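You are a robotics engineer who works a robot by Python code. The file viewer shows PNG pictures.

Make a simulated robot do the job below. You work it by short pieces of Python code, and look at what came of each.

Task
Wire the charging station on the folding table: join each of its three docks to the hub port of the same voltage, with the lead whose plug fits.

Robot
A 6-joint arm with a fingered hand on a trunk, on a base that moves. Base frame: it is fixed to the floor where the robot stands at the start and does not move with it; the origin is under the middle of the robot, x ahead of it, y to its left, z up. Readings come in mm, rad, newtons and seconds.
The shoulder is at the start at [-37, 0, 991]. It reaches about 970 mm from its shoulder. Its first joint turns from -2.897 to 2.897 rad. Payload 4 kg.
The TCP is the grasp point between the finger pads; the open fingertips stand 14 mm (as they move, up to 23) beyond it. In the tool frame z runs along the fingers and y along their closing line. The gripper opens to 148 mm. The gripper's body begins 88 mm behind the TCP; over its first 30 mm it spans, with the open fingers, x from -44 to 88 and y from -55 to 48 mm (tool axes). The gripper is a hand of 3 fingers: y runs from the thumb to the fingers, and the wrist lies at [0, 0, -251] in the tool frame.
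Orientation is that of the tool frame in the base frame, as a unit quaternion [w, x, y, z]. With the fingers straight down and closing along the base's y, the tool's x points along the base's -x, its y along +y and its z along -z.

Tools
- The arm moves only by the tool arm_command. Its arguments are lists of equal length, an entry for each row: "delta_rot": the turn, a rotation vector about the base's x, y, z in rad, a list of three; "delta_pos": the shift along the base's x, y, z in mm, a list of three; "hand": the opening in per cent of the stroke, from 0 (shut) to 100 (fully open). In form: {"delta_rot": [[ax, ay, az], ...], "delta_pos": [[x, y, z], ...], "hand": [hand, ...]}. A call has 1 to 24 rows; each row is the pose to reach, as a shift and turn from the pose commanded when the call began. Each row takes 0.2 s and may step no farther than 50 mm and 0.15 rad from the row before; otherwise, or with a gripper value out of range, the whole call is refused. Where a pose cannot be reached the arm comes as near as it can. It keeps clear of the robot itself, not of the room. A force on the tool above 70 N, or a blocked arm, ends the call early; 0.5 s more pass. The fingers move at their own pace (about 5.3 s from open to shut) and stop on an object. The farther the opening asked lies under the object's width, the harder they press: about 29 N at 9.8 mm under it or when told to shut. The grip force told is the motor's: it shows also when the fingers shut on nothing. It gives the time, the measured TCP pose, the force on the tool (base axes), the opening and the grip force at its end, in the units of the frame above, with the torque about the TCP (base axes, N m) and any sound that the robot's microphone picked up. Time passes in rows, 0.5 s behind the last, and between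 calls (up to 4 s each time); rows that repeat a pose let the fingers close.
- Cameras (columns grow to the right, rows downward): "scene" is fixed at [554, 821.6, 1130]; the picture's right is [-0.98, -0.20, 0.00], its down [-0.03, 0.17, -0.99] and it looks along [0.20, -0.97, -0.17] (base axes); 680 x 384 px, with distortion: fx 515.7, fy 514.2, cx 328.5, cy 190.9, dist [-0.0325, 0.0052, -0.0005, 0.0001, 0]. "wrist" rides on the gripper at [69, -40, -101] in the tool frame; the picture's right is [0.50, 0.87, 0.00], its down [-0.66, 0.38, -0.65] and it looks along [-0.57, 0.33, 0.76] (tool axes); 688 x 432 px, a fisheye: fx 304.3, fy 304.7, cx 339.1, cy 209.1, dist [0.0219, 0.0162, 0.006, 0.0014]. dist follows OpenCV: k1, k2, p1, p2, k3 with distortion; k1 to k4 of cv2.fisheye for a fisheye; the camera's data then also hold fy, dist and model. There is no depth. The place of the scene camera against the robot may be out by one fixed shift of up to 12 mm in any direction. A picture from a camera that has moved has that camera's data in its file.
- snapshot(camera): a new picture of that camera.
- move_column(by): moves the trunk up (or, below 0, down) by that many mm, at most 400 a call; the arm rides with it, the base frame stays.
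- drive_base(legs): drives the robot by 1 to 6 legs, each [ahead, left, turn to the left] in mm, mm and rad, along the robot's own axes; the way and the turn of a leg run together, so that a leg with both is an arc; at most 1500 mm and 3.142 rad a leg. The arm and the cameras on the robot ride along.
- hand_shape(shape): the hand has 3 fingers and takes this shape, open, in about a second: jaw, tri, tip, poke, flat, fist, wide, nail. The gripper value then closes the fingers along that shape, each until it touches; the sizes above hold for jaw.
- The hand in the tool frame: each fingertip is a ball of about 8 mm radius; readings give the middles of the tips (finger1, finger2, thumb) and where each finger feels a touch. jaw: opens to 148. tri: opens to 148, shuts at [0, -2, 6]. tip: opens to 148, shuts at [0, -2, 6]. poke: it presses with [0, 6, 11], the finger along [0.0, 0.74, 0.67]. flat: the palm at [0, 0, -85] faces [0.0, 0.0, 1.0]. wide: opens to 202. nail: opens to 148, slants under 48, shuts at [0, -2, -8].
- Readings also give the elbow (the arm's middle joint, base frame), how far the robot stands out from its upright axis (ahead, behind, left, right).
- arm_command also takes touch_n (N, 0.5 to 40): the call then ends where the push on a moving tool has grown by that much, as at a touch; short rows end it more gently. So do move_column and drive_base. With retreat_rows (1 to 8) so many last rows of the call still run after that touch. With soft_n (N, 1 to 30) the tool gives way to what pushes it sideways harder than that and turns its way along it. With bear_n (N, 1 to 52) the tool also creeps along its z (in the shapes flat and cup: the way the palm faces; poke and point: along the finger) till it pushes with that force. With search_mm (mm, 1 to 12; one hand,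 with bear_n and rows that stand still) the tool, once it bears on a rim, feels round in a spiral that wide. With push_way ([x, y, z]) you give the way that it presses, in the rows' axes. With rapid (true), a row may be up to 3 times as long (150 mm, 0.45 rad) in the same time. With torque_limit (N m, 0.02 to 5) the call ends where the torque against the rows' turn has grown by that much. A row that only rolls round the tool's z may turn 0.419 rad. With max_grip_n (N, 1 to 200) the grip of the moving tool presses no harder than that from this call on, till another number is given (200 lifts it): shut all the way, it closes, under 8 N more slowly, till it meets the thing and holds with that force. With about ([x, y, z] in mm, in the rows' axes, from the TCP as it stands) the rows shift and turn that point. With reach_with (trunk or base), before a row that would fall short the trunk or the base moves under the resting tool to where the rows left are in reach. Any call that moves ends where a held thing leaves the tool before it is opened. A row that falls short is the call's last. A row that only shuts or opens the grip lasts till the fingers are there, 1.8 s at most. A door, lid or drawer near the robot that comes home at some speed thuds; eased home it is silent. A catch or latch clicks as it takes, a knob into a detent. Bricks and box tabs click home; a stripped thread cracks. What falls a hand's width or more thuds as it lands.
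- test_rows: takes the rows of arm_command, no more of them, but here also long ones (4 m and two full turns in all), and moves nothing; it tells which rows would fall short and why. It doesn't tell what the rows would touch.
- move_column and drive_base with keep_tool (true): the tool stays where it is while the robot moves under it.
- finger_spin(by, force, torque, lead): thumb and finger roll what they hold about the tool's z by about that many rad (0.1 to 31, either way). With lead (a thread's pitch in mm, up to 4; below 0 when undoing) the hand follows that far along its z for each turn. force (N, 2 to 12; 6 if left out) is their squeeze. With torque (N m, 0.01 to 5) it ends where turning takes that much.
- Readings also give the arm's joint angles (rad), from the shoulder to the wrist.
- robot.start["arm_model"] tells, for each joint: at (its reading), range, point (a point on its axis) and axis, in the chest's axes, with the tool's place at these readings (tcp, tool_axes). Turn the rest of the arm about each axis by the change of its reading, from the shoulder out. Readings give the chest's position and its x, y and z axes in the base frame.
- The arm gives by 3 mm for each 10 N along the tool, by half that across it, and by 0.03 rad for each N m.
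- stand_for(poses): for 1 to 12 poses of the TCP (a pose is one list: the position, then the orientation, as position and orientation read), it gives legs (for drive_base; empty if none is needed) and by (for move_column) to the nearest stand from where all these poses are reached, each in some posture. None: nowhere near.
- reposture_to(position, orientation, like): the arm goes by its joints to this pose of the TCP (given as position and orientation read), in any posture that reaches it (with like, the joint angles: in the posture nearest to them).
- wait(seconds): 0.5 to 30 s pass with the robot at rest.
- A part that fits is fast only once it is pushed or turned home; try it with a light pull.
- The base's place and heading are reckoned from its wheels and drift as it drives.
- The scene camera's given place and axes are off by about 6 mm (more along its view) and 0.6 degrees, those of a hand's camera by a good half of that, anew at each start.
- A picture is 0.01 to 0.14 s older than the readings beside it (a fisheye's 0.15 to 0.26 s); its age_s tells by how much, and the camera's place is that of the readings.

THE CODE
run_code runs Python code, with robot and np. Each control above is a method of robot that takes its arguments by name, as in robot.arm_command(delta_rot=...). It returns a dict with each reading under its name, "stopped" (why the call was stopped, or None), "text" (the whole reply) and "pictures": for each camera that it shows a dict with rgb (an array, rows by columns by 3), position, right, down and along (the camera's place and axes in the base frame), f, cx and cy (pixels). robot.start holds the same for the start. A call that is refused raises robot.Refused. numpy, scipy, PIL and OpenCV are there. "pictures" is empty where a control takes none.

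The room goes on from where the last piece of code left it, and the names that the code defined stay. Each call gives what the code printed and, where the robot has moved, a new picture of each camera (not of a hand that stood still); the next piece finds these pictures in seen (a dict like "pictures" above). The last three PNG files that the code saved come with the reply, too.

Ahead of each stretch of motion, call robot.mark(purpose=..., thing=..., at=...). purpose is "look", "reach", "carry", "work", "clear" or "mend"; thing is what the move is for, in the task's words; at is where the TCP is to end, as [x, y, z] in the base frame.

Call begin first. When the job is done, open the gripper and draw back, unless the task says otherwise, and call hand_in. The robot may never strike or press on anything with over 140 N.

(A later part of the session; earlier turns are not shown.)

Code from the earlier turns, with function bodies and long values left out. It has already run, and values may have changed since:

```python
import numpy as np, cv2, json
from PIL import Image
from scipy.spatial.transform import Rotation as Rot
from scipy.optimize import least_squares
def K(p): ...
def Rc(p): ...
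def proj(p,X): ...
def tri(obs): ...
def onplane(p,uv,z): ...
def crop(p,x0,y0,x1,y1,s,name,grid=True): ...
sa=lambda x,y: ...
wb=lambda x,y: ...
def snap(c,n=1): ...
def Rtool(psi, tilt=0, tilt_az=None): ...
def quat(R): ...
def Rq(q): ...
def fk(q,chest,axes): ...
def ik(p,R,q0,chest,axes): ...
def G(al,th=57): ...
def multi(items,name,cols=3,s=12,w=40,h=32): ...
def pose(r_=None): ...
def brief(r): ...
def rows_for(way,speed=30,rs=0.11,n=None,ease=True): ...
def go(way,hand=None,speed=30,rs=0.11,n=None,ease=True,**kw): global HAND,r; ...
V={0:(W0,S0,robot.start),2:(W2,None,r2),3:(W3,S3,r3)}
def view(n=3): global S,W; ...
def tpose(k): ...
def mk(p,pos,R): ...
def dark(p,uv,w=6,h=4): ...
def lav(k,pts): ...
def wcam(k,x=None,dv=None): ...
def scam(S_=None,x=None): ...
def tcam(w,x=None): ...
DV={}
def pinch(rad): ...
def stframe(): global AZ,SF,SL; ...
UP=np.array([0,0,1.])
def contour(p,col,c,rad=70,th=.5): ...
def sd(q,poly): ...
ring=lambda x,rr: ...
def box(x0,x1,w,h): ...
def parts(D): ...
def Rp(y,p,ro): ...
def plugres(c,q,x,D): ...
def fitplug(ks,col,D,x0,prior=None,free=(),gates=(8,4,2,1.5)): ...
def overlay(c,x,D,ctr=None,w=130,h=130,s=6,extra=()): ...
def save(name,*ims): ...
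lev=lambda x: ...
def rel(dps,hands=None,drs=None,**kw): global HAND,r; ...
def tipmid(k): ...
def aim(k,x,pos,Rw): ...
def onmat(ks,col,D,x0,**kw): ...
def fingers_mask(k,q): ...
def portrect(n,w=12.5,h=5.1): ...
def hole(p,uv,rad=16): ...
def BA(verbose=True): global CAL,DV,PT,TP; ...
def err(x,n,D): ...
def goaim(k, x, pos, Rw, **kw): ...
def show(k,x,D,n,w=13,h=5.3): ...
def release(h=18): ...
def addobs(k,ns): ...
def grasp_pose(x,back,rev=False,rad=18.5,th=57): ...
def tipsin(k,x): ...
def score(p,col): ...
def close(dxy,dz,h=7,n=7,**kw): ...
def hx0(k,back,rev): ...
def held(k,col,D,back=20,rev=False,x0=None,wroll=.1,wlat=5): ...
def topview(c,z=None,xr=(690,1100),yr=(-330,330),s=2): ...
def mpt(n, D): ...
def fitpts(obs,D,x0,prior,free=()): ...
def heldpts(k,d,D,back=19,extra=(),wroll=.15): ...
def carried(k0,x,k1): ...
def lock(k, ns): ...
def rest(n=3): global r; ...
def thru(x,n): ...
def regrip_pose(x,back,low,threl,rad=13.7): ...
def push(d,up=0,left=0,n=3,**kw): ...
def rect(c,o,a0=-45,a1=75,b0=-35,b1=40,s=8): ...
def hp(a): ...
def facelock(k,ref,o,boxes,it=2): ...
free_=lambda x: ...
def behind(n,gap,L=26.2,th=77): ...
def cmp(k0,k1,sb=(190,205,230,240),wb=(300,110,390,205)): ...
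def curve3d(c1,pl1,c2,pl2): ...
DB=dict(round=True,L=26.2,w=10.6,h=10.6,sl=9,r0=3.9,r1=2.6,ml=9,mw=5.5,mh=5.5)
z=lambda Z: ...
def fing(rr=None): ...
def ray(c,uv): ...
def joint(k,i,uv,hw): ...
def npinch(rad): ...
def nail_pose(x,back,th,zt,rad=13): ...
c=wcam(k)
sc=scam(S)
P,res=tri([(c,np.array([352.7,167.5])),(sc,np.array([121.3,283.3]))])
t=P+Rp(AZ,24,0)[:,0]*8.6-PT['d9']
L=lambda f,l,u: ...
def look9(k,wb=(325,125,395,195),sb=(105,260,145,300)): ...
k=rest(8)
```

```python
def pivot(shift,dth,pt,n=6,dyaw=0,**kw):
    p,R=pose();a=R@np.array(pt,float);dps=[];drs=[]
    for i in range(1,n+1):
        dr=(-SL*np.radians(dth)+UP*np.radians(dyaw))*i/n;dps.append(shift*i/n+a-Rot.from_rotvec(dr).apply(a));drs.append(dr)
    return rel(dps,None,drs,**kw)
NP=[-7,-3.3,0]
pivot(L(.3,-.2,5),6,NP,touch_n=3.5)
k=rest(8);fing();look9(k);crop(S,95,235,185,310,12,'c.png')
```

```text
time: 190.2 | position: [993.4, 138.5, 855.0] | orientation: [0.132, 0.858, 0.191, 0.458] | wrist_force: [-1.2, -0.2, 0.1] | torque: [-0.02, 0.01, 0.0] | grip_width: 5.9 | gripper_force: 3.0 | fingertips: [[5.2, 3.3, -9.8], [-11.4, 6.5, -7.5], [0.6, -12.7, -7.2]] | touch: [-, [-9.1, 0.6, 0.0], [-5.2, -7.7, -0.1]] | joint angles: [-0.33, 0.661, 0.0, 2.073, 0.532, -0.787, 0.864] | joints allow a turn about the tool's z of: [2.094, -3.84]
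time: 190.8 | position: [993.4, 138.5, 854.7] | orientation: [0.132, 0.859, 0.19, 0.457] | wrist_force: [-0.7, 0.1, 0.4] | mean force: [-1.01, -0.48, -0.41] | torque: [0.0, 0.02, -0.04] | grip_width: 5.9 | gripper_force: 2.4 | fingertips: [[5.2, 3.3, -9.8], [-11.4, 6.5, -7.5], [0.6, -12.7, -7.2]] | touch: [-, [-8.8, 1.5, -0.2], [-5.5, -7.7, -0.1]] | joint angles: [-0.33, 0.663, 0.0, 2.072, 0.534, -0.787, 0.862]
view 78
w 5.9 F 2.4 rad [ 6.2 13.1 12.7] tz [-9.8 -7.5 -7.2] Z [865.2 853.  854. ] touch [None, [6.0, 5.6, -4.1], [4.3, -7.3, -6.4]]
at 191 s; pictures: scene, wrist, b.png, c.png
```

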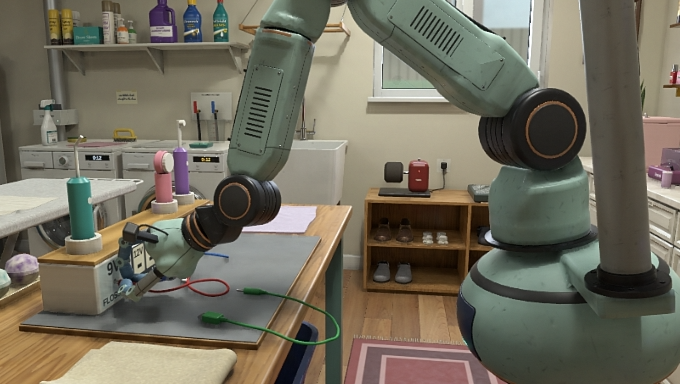

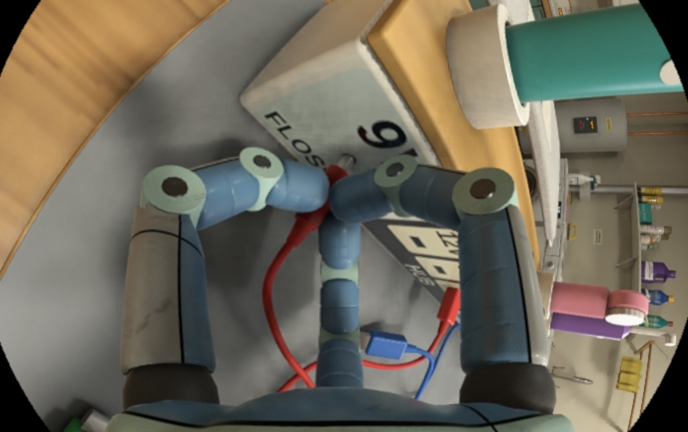

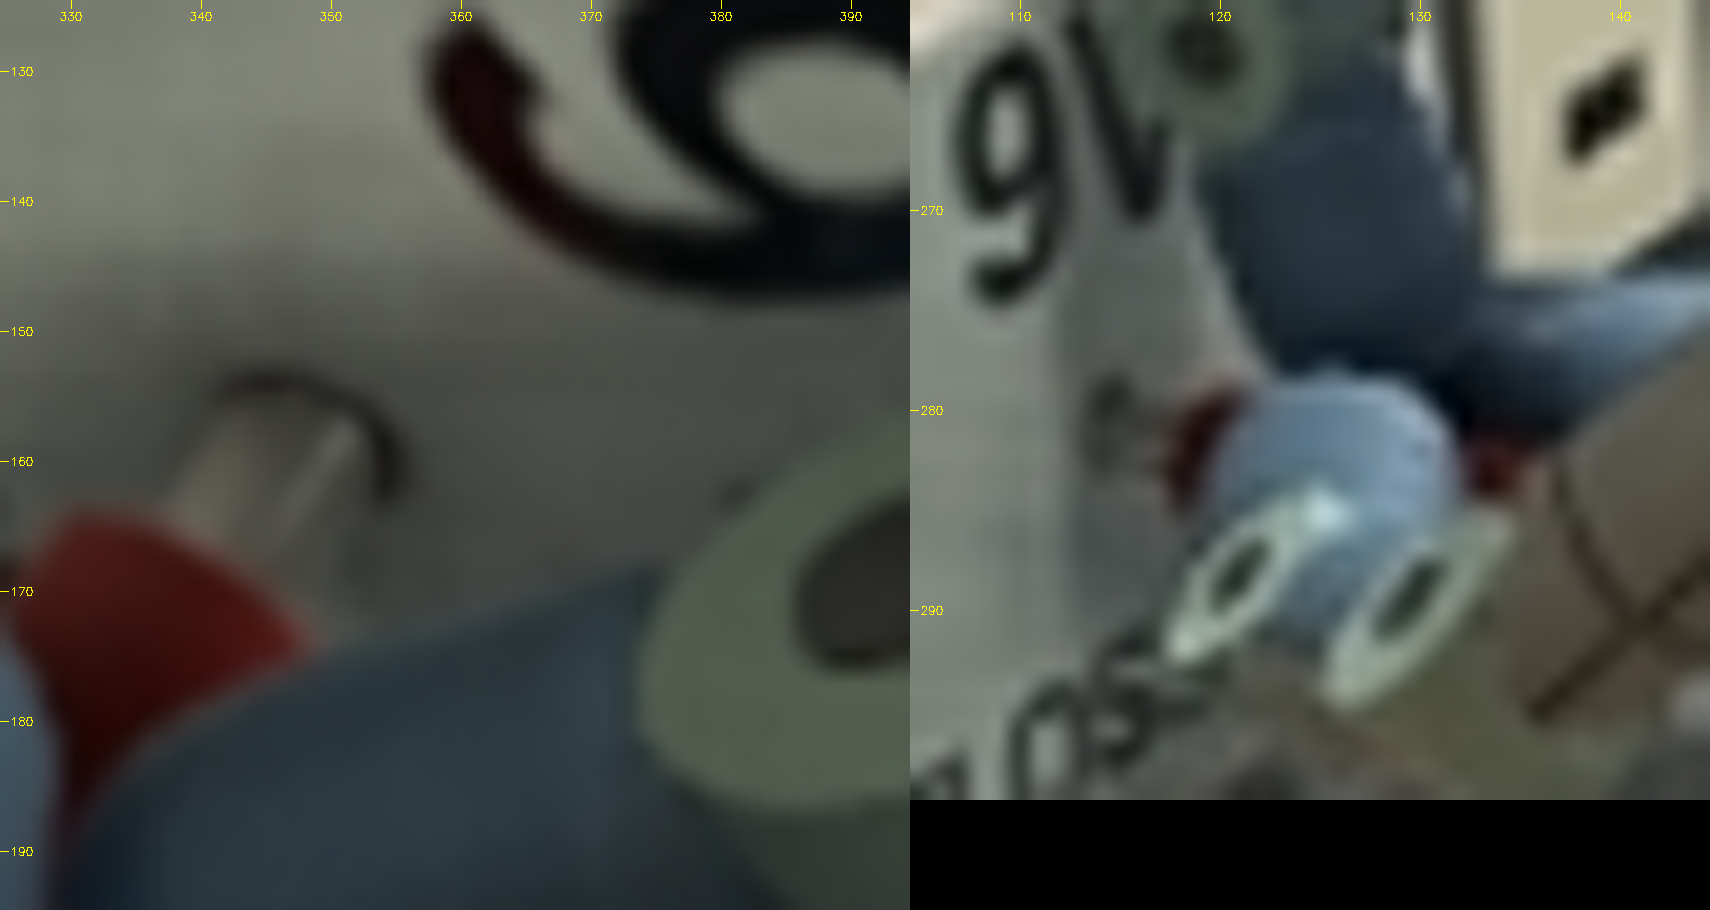

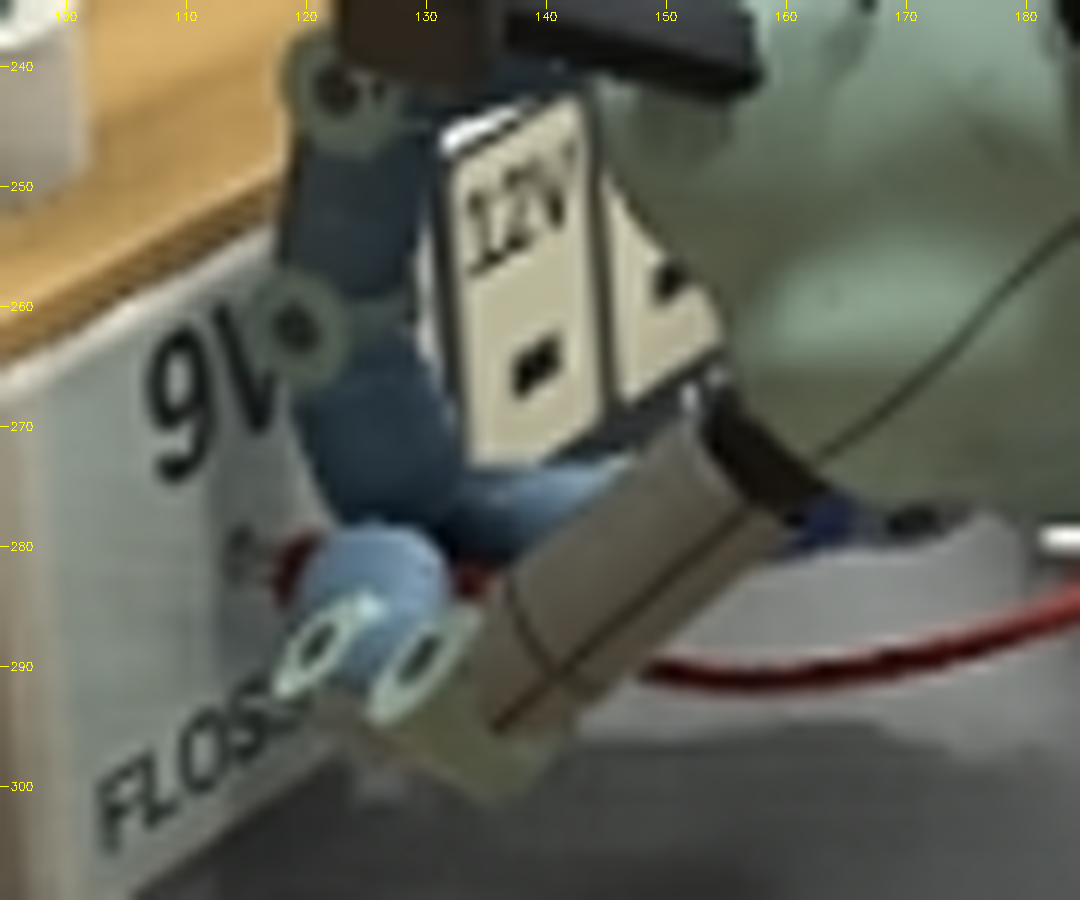

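```python
B9=[(-14,14,10,30),(8,30,-30,-16)]
facelock(k,75,PT['d9'],[(0,20,9,32),(12,32,-30,-16)])
def insock(k,n,col,D,x0,ks=None):
    def pr(x):
        a=Rp(*x[3:6])[:,0];t=x[:3]+a*((PT[n]-x[:3])@SF)/(a@SF)-PT[n];return [t@SL*4,t[2]*4,x[5]*10]
    x,_=fitplug(ks or [k],col,D,np.array(x0,float),pr);tipsin(k,x);err(x,n,D);return x
x=insock(k,'d9','r',DB,np.r_[PT['d9']-SF*6.5-UP,AZ,11,0])
x=insock(k,'d9','r',DB,x,[k,('s',k)])
show(k,x,DB,'d9',6.2)
```

```text
78 dv [-0.5  -0.89 -0.24] match [0.99, 0.99] res [-0.  -0.1  0.   0.1]
fit [1003.8   138.    850.87    0.99    8.71    0.  ] n [56] rms 0.31
tips in plug frame [[-12.4, -0.6, 16.1], [-20.2, -10.9, 5.0], [-17.4, 11.5, 5.5]]
tip vs port: ahead 0.65 left -0.07 up 0.17 | yaw -1.4 pitch 8.7 roll 0.0
fit [1003.8   138.    850.87    0.99    8.71    0.  ] n [56, 0] rms 0.31
tips in plug frame [[-12.4, -0.6, 16.1], [-20.2, -10.9, 5.0], [-17.4, 11.5, 5.5]]
tip vs port: ahead 0.65 left -0.07 up 0.17 | yaw -1.4 pitch 8.7 roll 0.0
at 191 s; pictures: a.png
```

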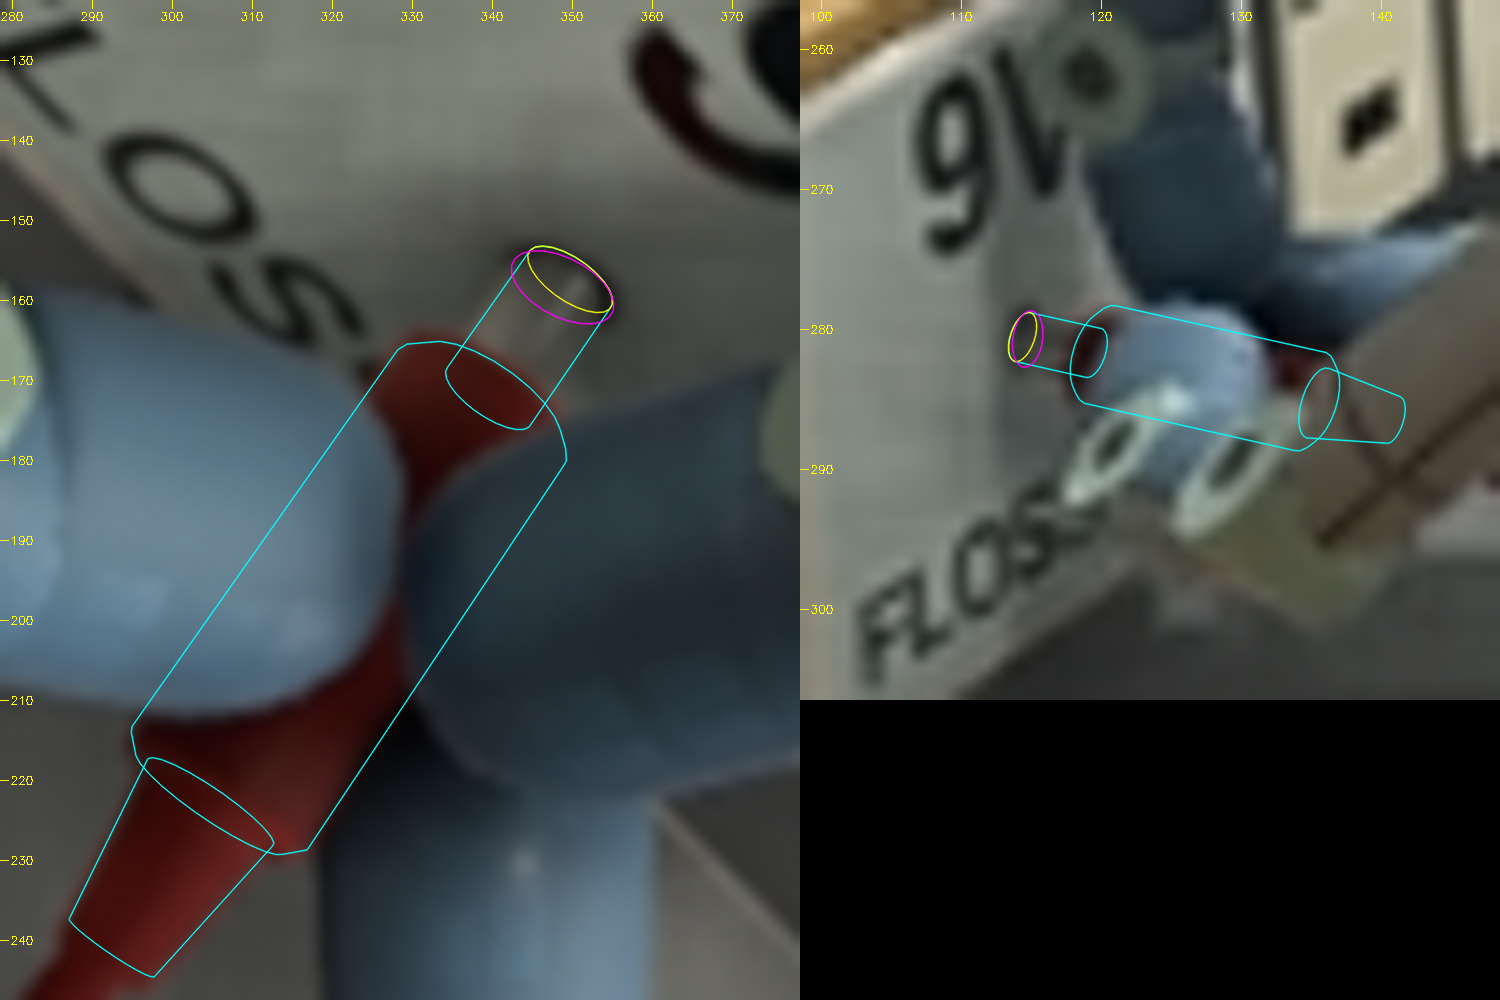

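```python
pivot(L(1,-.1,4),5,NP,n=5,touch_n=3.5)
k=rest(8);fing();look9(k);crop(S,95,235,185,310,12,'c.png')
facelock(k,75,PT['d9'],[(0,20,9,32),(12,32,-30,-16)])
x=insock(k,'d9','r',DB,np.r_[PT['d9']-SF*6.5,AZ,1,0])
show(k,x,DB,'d9',6.2)
```

```text
time: 192.3 | position: [993.4, 137.8, 858.8] | orientation: [0.138, 0.838, 0.184, 0.496] | wrist_force: [-0.3, 0.2, -0.9] | torque: [0.0, -0.02, 0.04] | grip_width: 5.9 | gripper_force: 2.8 | fingertips: [[5.2, 3.3, -9.8], [-11.4, 6.5, -7.5], [0.6, -12.7, -7.2]] | touch: [-, [-10.3, 0.9, -0.1], [-4.3, -7.7, 0.0]] | joint angles: [-0.335, 0.693, 0.0, 2.096, 0.487, -0.922, 0.923] | joints allow a turn about the tool's z of: [2.094, -3.84]
time: 192.9 | position: [993.4, 137.9, 858.6] | orientation: [0.138, 0.838, 0.184, 0.496] | wrist_force: [-0.9, -0.6, 0.3] | mean force: [-0.31, -0.05, -0.33] | torque: [0.0, 0.04, 0.02] | grip_width: 5.9 | gripper_force: 3.7 | fingertips: [[5.2, 3.3, -9.8], [-11.4, 6.5, -7.5], [0.6, -12.7, -7.2]] | touch: [-, [-9.2, 1.3, -0.7], [-5.3, -7.4, 0.4]] | joint angles: [-0.335, 0.695, 0.0, 2.096, 0.487, -0.922, 0.923]
view 79
w 5.9 F 3.7 rad [ 6.2 13.1 12.7] tz [-9.8 -7.5 -7.2] Z [868.6 855.9 857.2] touch [None, [5.8, 5.6, -3.6], [5.4, -7.4, -6.0]]
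79 dv [-0.09 -0.54 -0.13] match [0.99, 0.98] res [-0.  0.  0.  0.]
fit [1004.74  137.56  851.2     5.01    7.06   -0.  ] n [57] rms 0.31
tips in plug frame [[-14.3, 0.9, 18.9], [-21.5, -9.0, 6.9], [-17.1, 13.2, 7.7]]
tip vs port: ahead 1.59 left 0.05 up 0.25 | yaw 2.6 pitch 7.1 roll -0.0
at 193 s; pictures: scene, wrist, b.png, c.png, a.png
```

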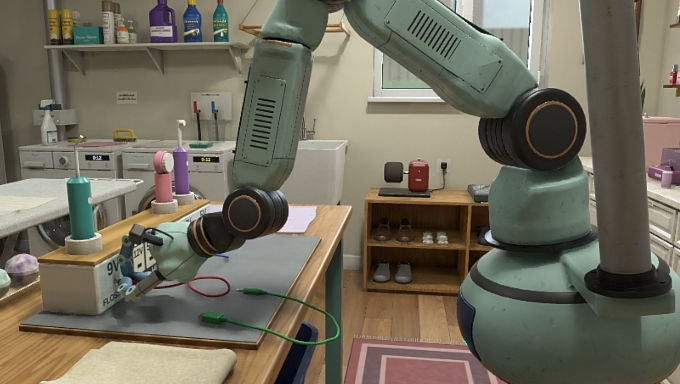

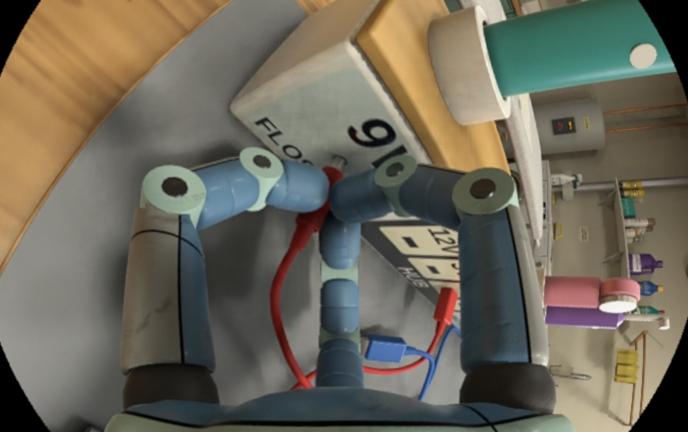

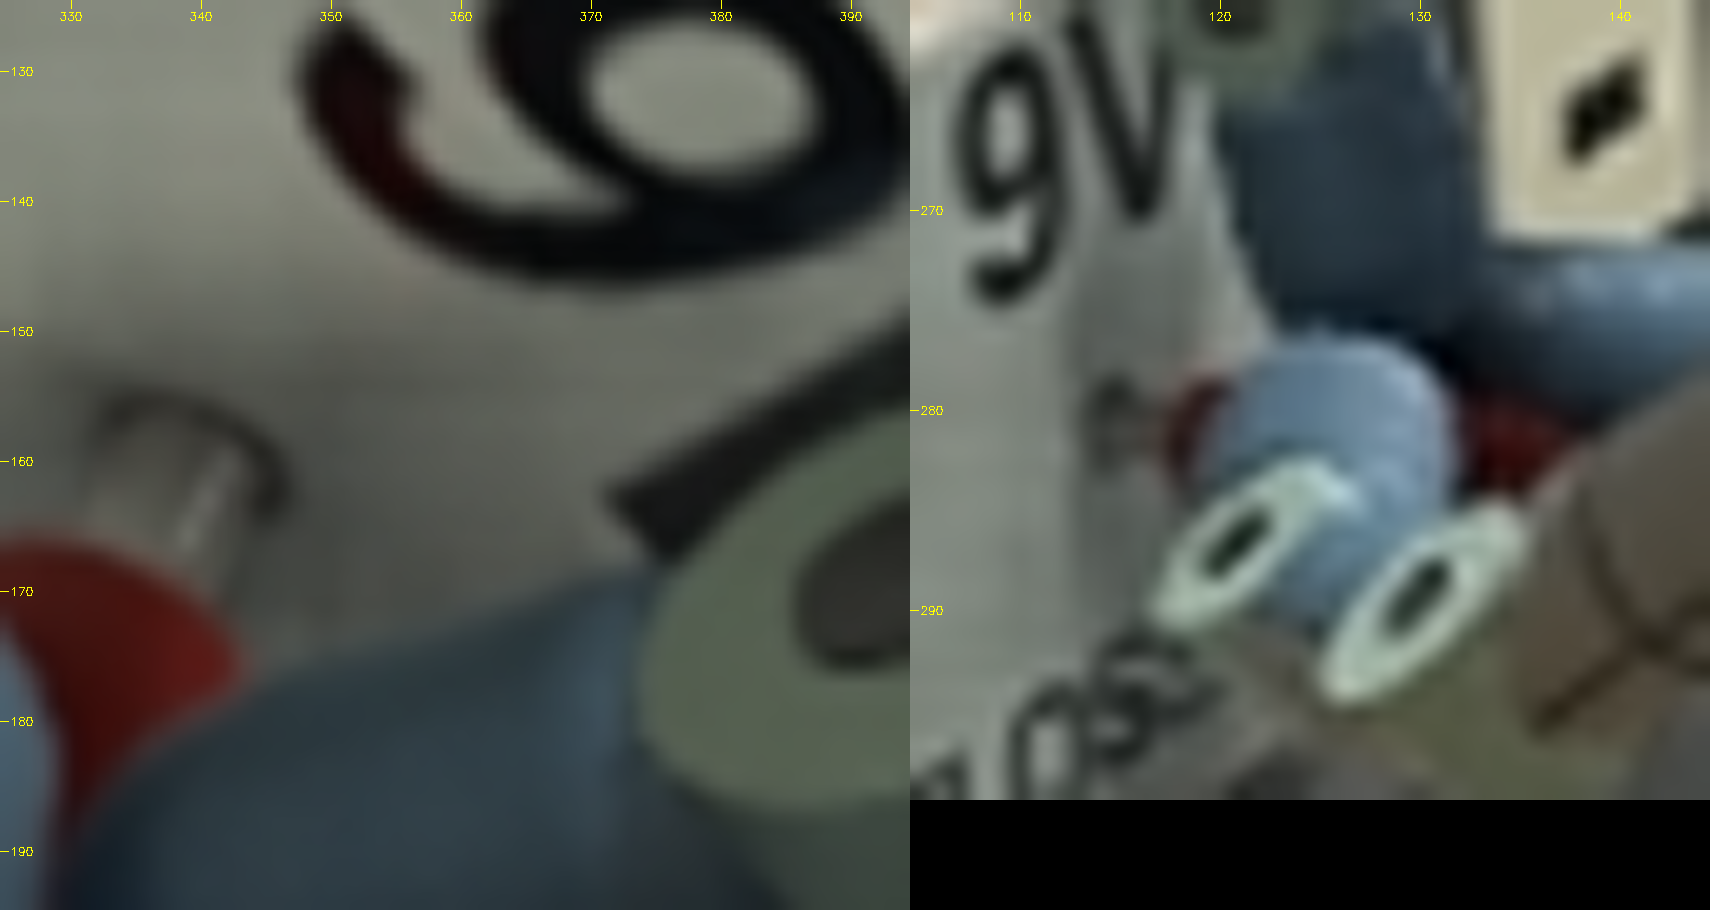

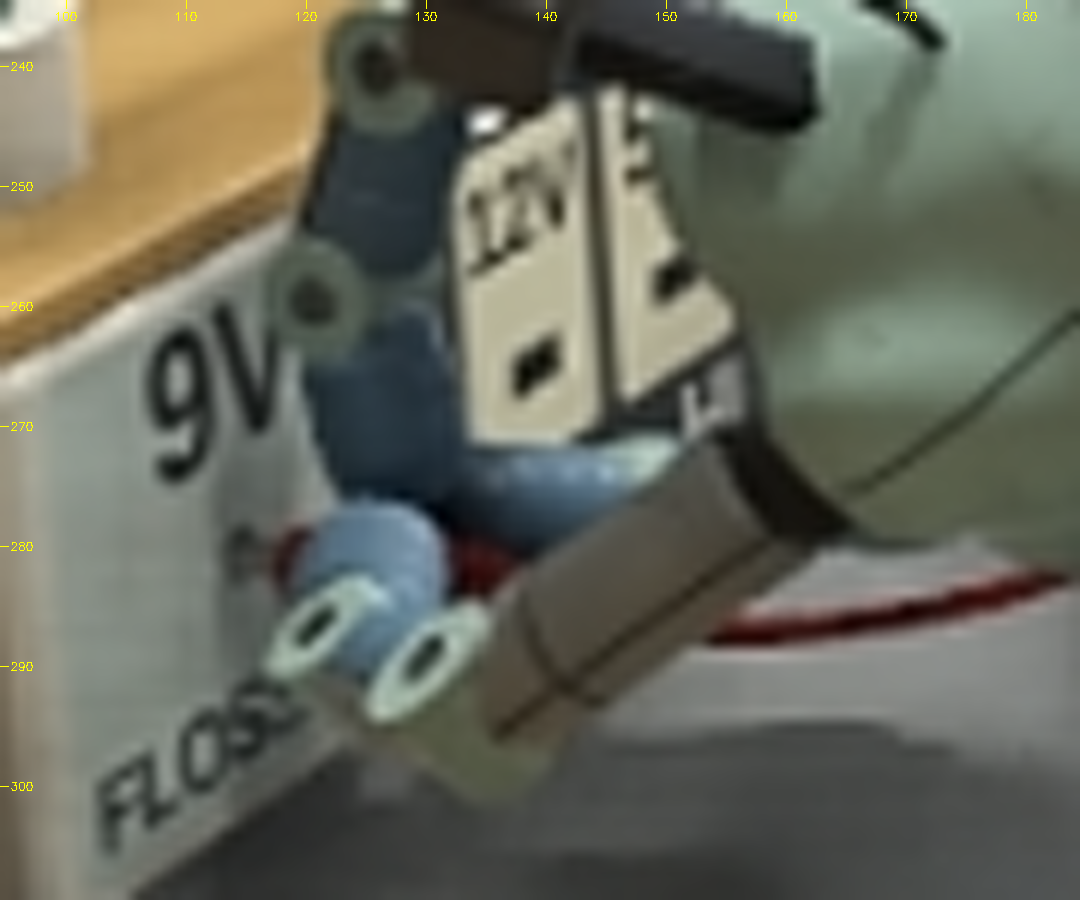

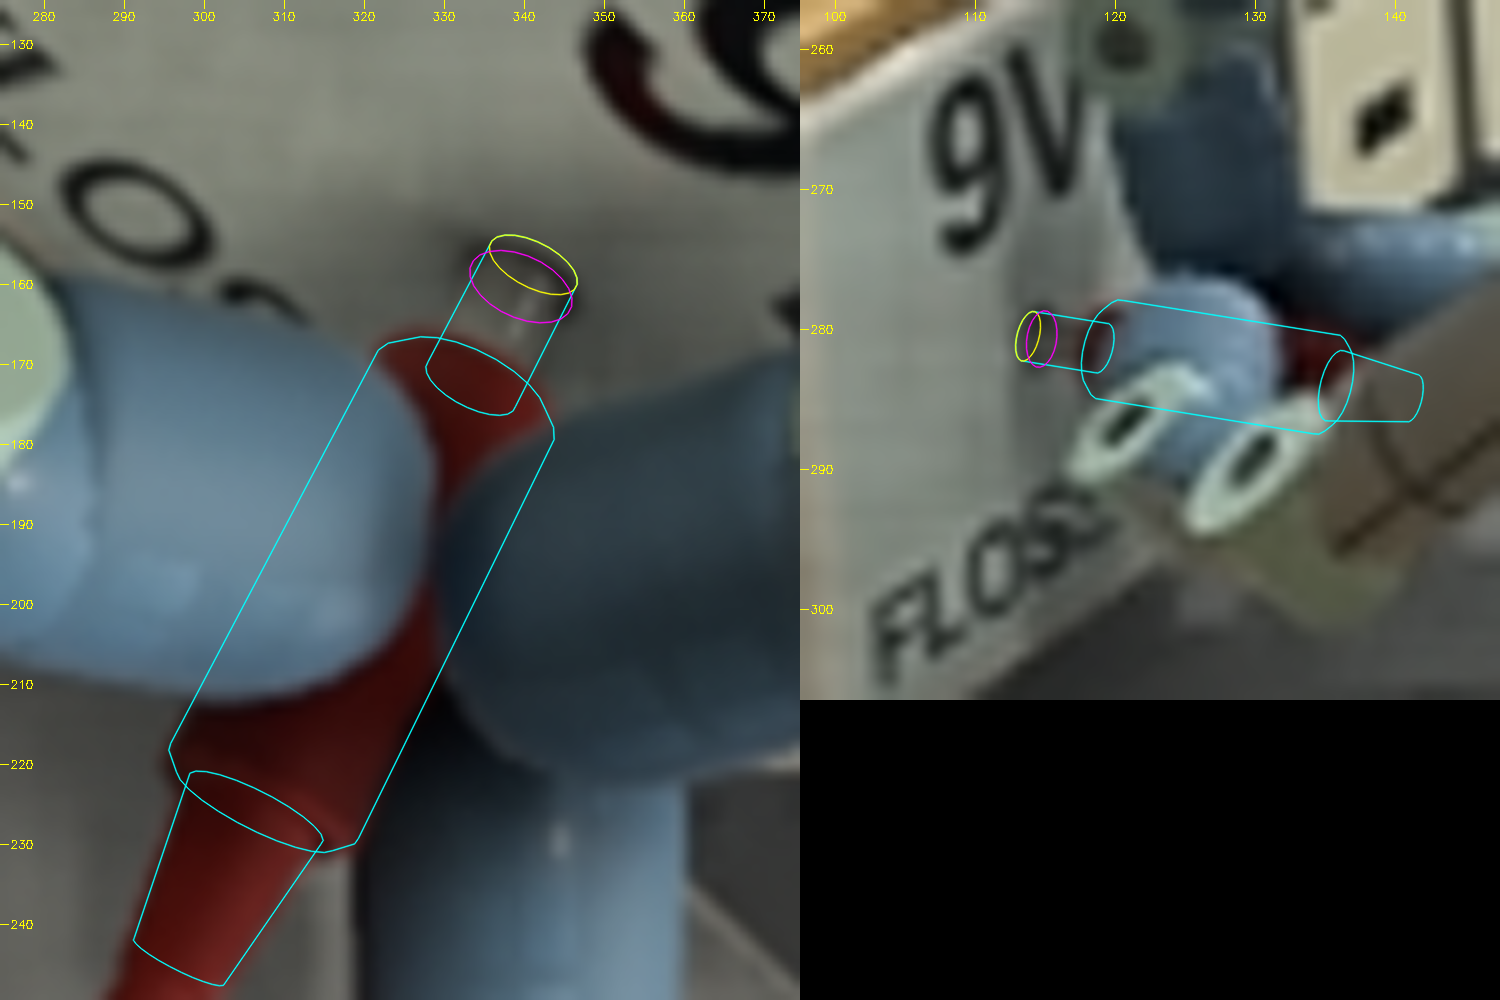

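```python
rel([L(f,0,min(f*.5,1.)) for f in (1,2,3,4,5,6)],touch_n=4,max_grip_n=9)
k=rest(8);fing();look9(k,wb=(300,130,370,200))
facelock(k,75,PT['d9'],[(0,20,9,32),(12,32,-30,-16)])
x=insock(k,'d9','r',DB,np.r_[PT['d9']-SF*4.5,AZ,1,0])
show(k,x,DB,'d9',6.2)
```

```text
time: 194.2 | position: [998.1, 137.5, 860.7] | orientation: [0.138, 0.838, 0.184, 0.496] | wrist_force: [0.2, 0.1, -1.4] | torque: [0.04, -0.01, -0.02] | grip_width: 0.9 | gripper_force: 0.2 | fingertips: [[5.3, 2.6, -8.9], [-8.5, 3.2, -8.0], [0.7, -9.8, -7.8]] | joint angles: [-0.332, 0.693, 0.0, 2.084, 0.489, -0.911, 0.918] | joints allow a turn about the tool's z of: [2.094, -3.84] | stopped in row 5: the held thing left the tool; the commanded pose is now the measured one
time: 194.7 | position: [998.0, 137.5, 860.6] | orientation: [0.138, 0.838, 0.184, 0.496] | wrist_force: [-0.6, 0.2, -0.9] | mean force: [0.17, -0.15, -0.1] | torque: [0.01, -0.03, 0.01] | grip_width: 0.0 | gripper_force: 3.5 | fingertips: [[5.2, 2.8, -7.7], [-6.9, 4.6, -6.6], [0.5, -8.2, -7.1]] | joint angles: [-0.332, 0.693, 0.0, 2.084, 0.489, -0.911, 0.918]
view 80
w 0.0 F 3.5 rad [5.9 8.3 8.2] tz [-7.7 -6.6 -7.1] Z [869.4 860.2 860.9] touch None
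80 dv [-0.43 -0.03 -0.45] match [0.98, 0.78] res [-0.  0.]
fit [1006.1   133.8   850.17   38.41   14.42   -0.  ] n [19] rms 0.43
tips in plug frame [[-2.4, 10.6, 19.7], [-12.0, 7.6, 12.6], [-2.5, 18.8, 10.9]]
tip vs port: ahead 1.01 left 0.75 up 0.31 | yaw 36.0 pitch 14.4 roll -0.0
at 195 s; pictures: scene, wrist, b.png, a.png
```

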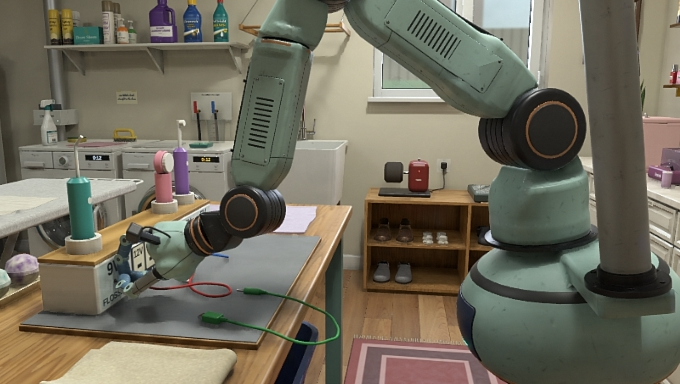

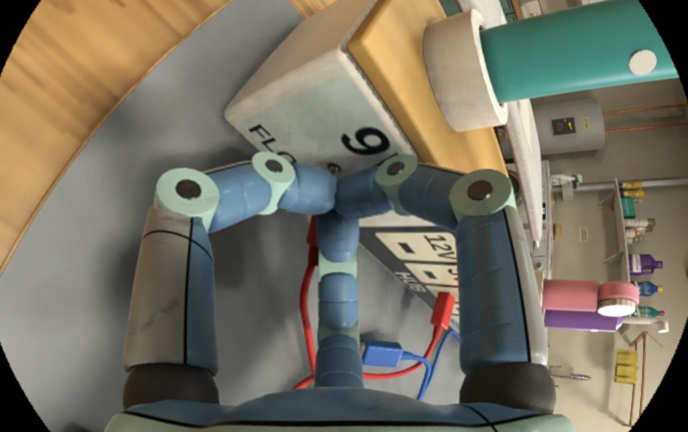

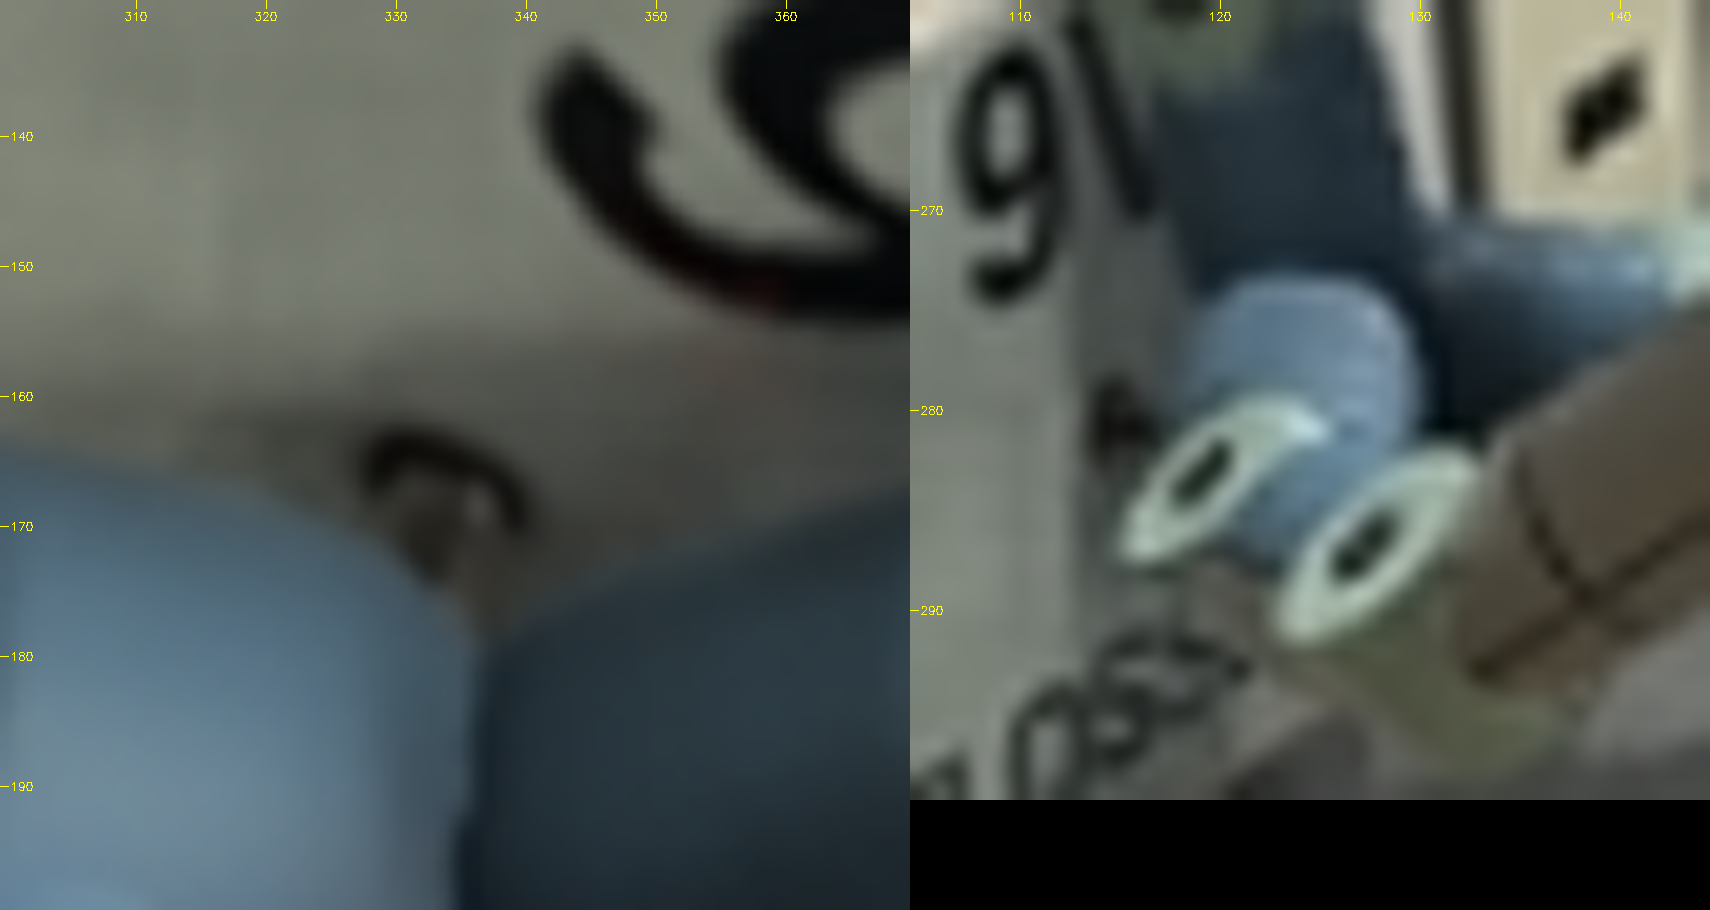

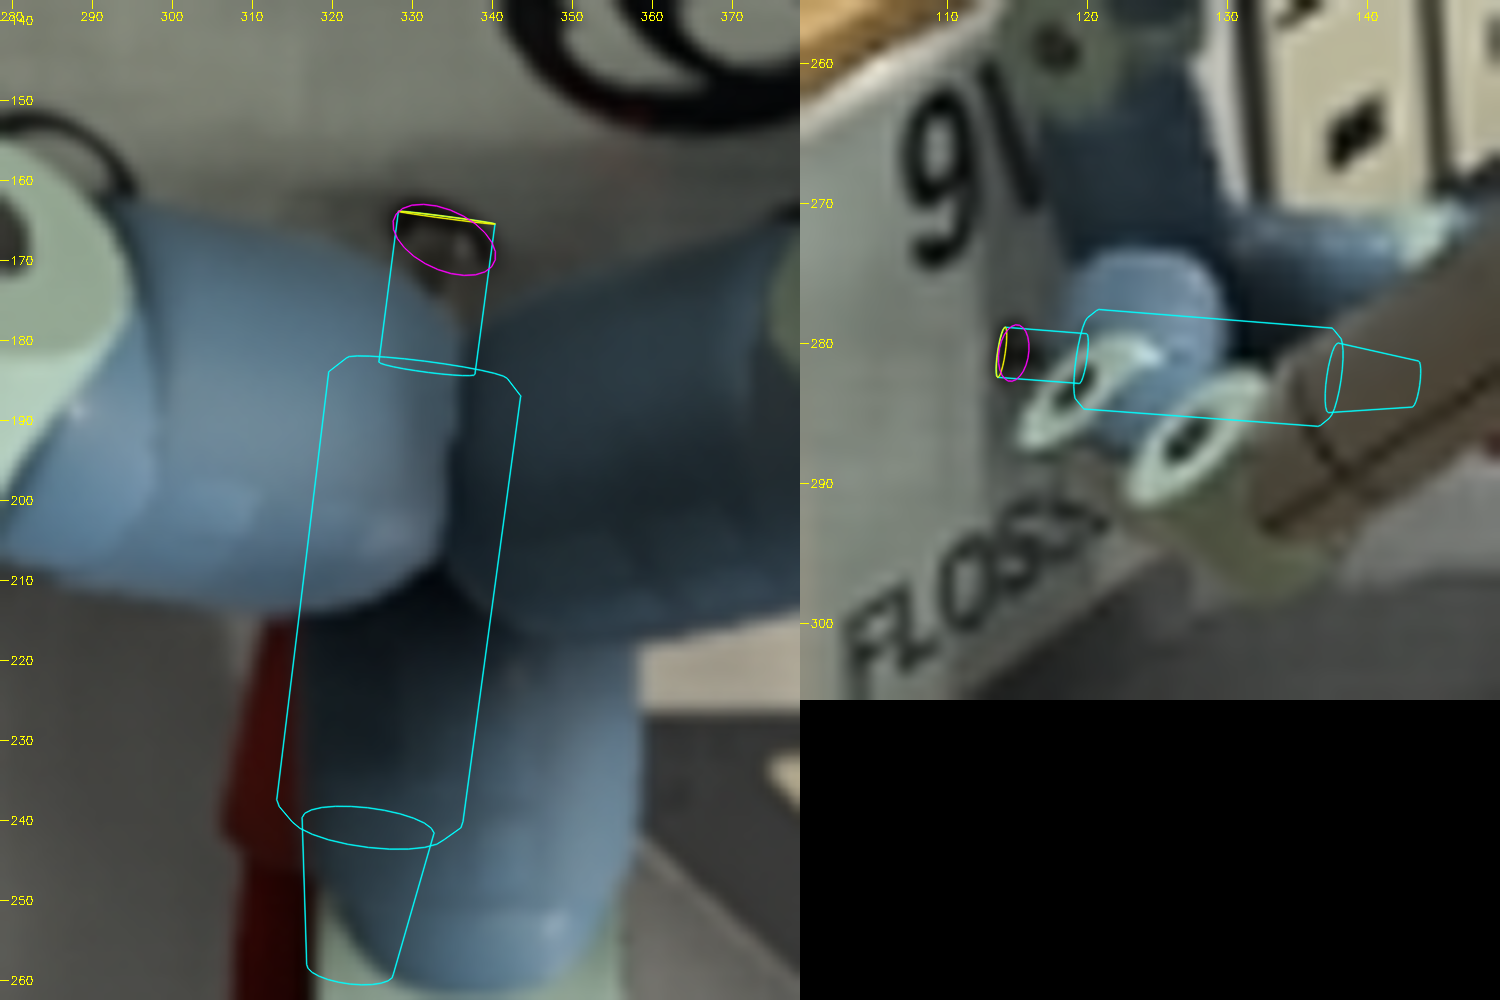

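```python
k=view(10)
save('a.png',crop(V[80][0],270,140,380,400,4,'/tmp/t.jpg'),crop(W,270,140,380,400,4,'/tmp/t.jpg'))
crop(S,95,235,245,320,10,'c.png')
print(W.get('age_s'),seen.keys())
```

```text
view 81
0.239 dict_keys(['scene', 'wrist'])
at 195 s; pictures: a.png, c.png
```

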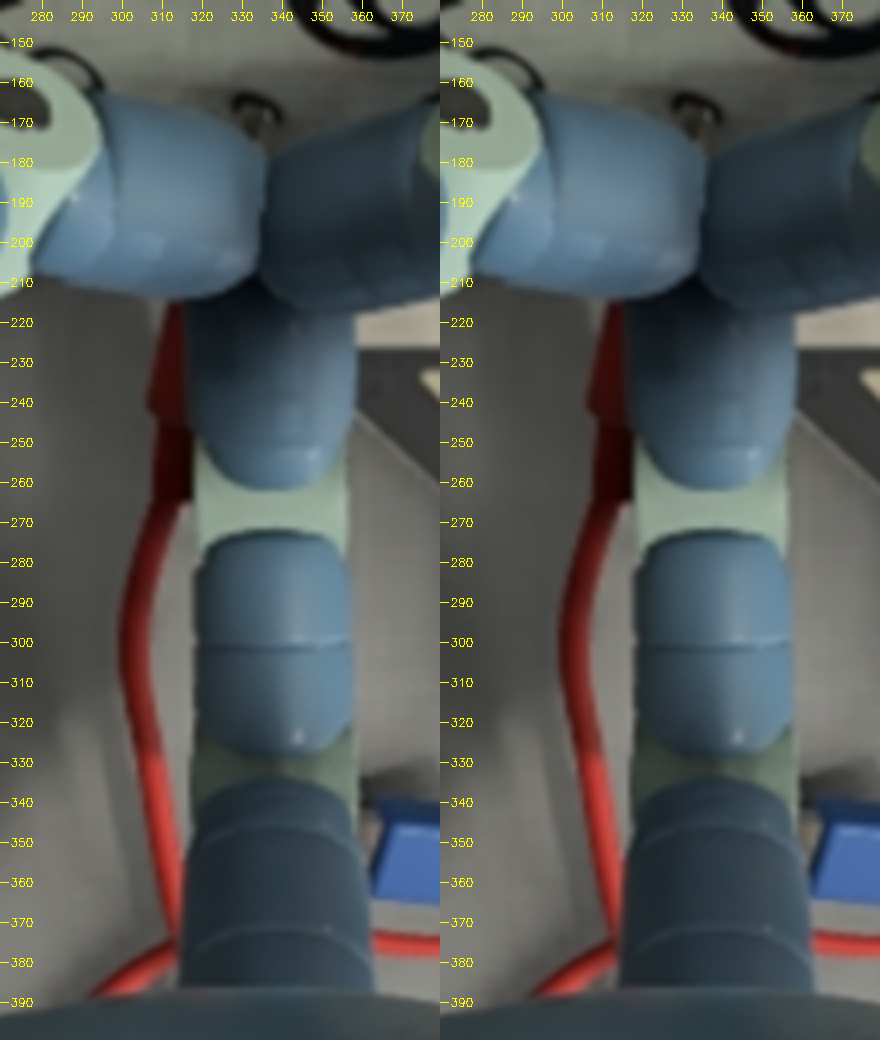

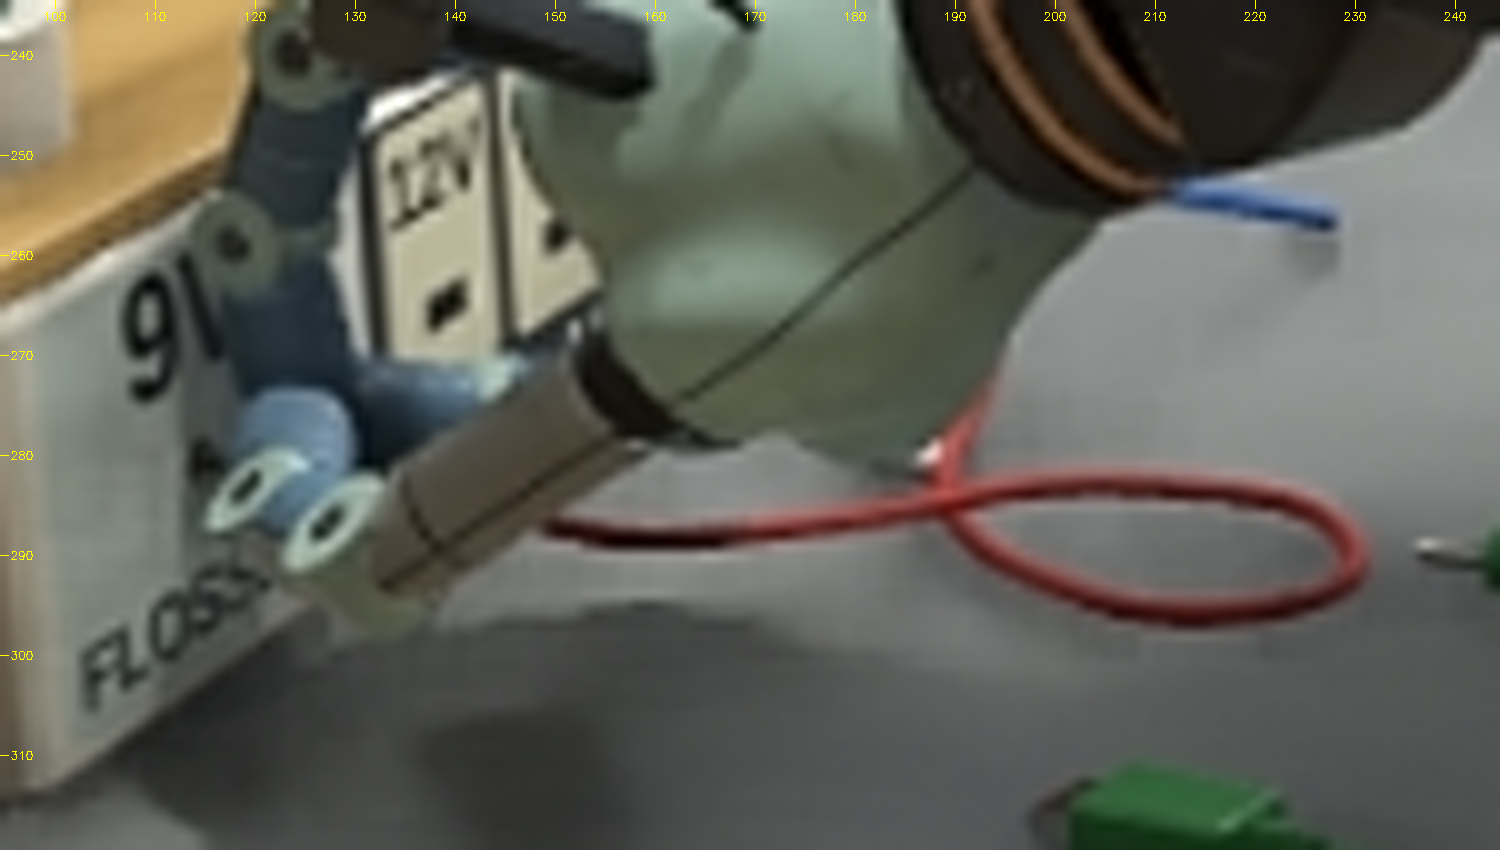

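```python
DV[81]=DV[80];c=wcam(81);sc=scam(S)
cw=np.array([[314.5,264],[311,272],[306.5,285],[304.5,300],[305.5,315],[308,330],[310.5,350],[314,370]])
from scipy.interpolate import CubicSpline
cs=CubicSpline(cw[:,1],cw[:,0]);vv=np.arange(255,370,.5)
for us in [(149,287),(154,287.9),(160,288.3),(170,287.6),(180,286)]:
    rs=[tri([(c,np.array([cs(v),v])),(sc,np.array(us,float))]) for v in vv];i=np.argmin([np.linalg.norm(a[1]) for a in rs]);print(us,vv[i],rs[i][0],np.linalg.norm(rs[i][1]).round(2))
def pp(yaw,pitch,dep):
    a=Rp(yaw,pitch,0)[:,0];return np.r_[PT['d9']+SF*dep-UP*.3-a*DB['ml'],yaw,pitch,0]
for pitch in (10,15,20,25):
    s=least_squares(lambda q:proj(c,pp(q[0],pitch,q[1])[:3]-36.3*Rp(q[0],pitch,0)[:,0])-[315,263],[25,1]);x=pp(s.x[0],pitch,s.x[1]);e=x[:3]-36.3*Rp(*x[3:])[:,0]
    print(pitch,s.x,e,proj(sc,e))
```

```text
(149, 287) 273.5 [971.78 108.36 833.46] 0.28
(154, 287.9) 288.0 [964.94 105.21 831.26] 0.29
(160, 288.3) 304.5 [957.95  99.13 828.8 ] 0.28
(170, 287.6) 330.0 [947.44  86.34 825.87] 0.25
(180, 286) 356.0 [935.27  75.37 825.44] 0.22
10 [27.88  1.06] [973.63 117.55 843.9 ] [144.45 282.68]
15 [33.61 -0.37] [975.16 114.17 840.08] [144.86 284.16]
20 [40.17 -2.76] [976.66 110.86 836.34] [145.26 285.6 ]
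25 [48.06 -6.35] [978.11 107.65 832.73] [145.64 286.97]
at 195 s; pictures: none, as the robot has not moved
```

```python
xP=pp(36,17,0)
def chuck(x,back,th,yaw=None,low=0):
    Rg=G(x[3] if yaw is None else yaw,th);return x[:3]-back*Rp(*x[3:])[:,0]-UP*low-Rg@[0,0,6],Rg
tgt,Rg=chuck(xP,22,72,30);print(tgt)
robot.mark(purpose='mend',thing='red lead, barrel plug: grip it anew at the socket',at=tgt.tolist())
p,R=pose()
go([(p+L(-6,0,12),R),(np.array([945.,115,897]),G(24,64))],hand=0,speed=14,rs=.09)
r=robot.hand_shape(shape='jaw');brief(r)
rel([[0,0,0]],[65])
go([(tgt+UP*27-Rp(30,0,0)[:,0]*8,Rg)],hand=17,n=15)
k=rest(6);fing()
Image.fromarray(cv2.resize(W['rgb'],None,fx=2,fy=2,interpolation=cv2.INTER_CUBIC)).save('a.png');crop(S,95,235,245,320,10,'c.png')
```

```text
[983.04 118.13 844.61]
time: 196.7 | position: [943.5, 115.2, 897.0] | orientation: [0.028, 0.756, 0.386, 0.528] | wrist_force: [0.1, -0.1, 0.0] | torque: [-0.04, 0.0, -0.03] | grip_width: 0.0 | gripper_force: 3.0 | fingertips: [[5.7, 2.8, -9.0], [-7.9, 2.8, -8.3], [-0.6, -9.1, -7.8]] | joint angles: [-0.037, 0.552, 0.0, 2.316, -0.382, -1.009, 1.086] | joints allow a turn about the tool's z of: [1.92, -4.014]
time: 197.6 | position: [943.4, 115.3, 897.1] | orientation: [0.028, 0.756, 0.386, 0.528] | wrist_force: [0.2, 0.7, 0.1] | torque: [0.0, 0.01, 0.02] | grip_width: 144.6 | gripper_force: 0.1 | fingertips: [[68.4, 38.9, 7.2], [-70.4, 40.5, 7.2], [0.5, -78.8, 7.1]] | joint angles: [-0.037, 0.552, 0.0, 2.316, -0.382, -1.009, 1.086]
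time: 199.4 | position: [943.4, 115.3, 897.2] | orientation: [0.028, 0.756, 0.386, 0.528] | wrist_force: [0.9, 0.2, 1.4] | mean force: [0.16, 0.06, 0.17] | torque: [-0.05, 0.0, 0.0] | grip_width: 95.3 | gripper_force: 0.0 | fingertips: [[47.7, 27.9, 6.0], [-48.0, 28.3, 5.5], [-0.3, -56.3, 5.9]] | joint angles: [-0.037, 0.552, 0.0, 2.316, -0.382, -1.009, 1.086] | joints allow a turn about the tool's z of: [1.92, -4.014]
time: 202.8 | position: [979.4, 114.4, 870.4] | orientation: [0.003, 0.701, 0.403, 0.589] | wrist_force: [-0.9, 0.6, 0.6] | torque: [-0.02, -0.01, 0.01] | grip_width: 24.8 | gripper_force: 0.0 | fingertips: [[17.7, 9.9, 5.6], [-17.0, 10.1, 6.5], [0.6, -20.5, 5.4]] | joint angles: [0.037, 0.744, 0.0, 2.161, -0.552, -1.196, 1.093] | joints allow a turn about the tool's z of: [1.92, -4.014]
time: 203.3 | position: [979.1, 114.1, 870.8] | orientation: [0.003, 0.701, 0.402, 0.589] | wrist_force: [-0.9, 0.6, -0.6] | mean force: [-0.43, -0.08, 0.31] | torque: [-0.02, 0.0, -0.03] | grip_width: 24.8 | gripper_force: 0.0 | fingertips: [[17.7, 9.9, 5.6], [-17.0, 10.1, 6.5], [0.6, -20.5, 5.4]] | joint angles: [0.037, 0.744, 0.0, 2.161, -0.552, -1.196, 1.093]
view 82
w 24.8 F 0.0 rad [20.3 19.8 20.5] tz [5.6 6.5 5.4] Z [888.4 859.6 859.8] touch None
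at 203 s; pictures: scene, wrist, a.png, c.png
```

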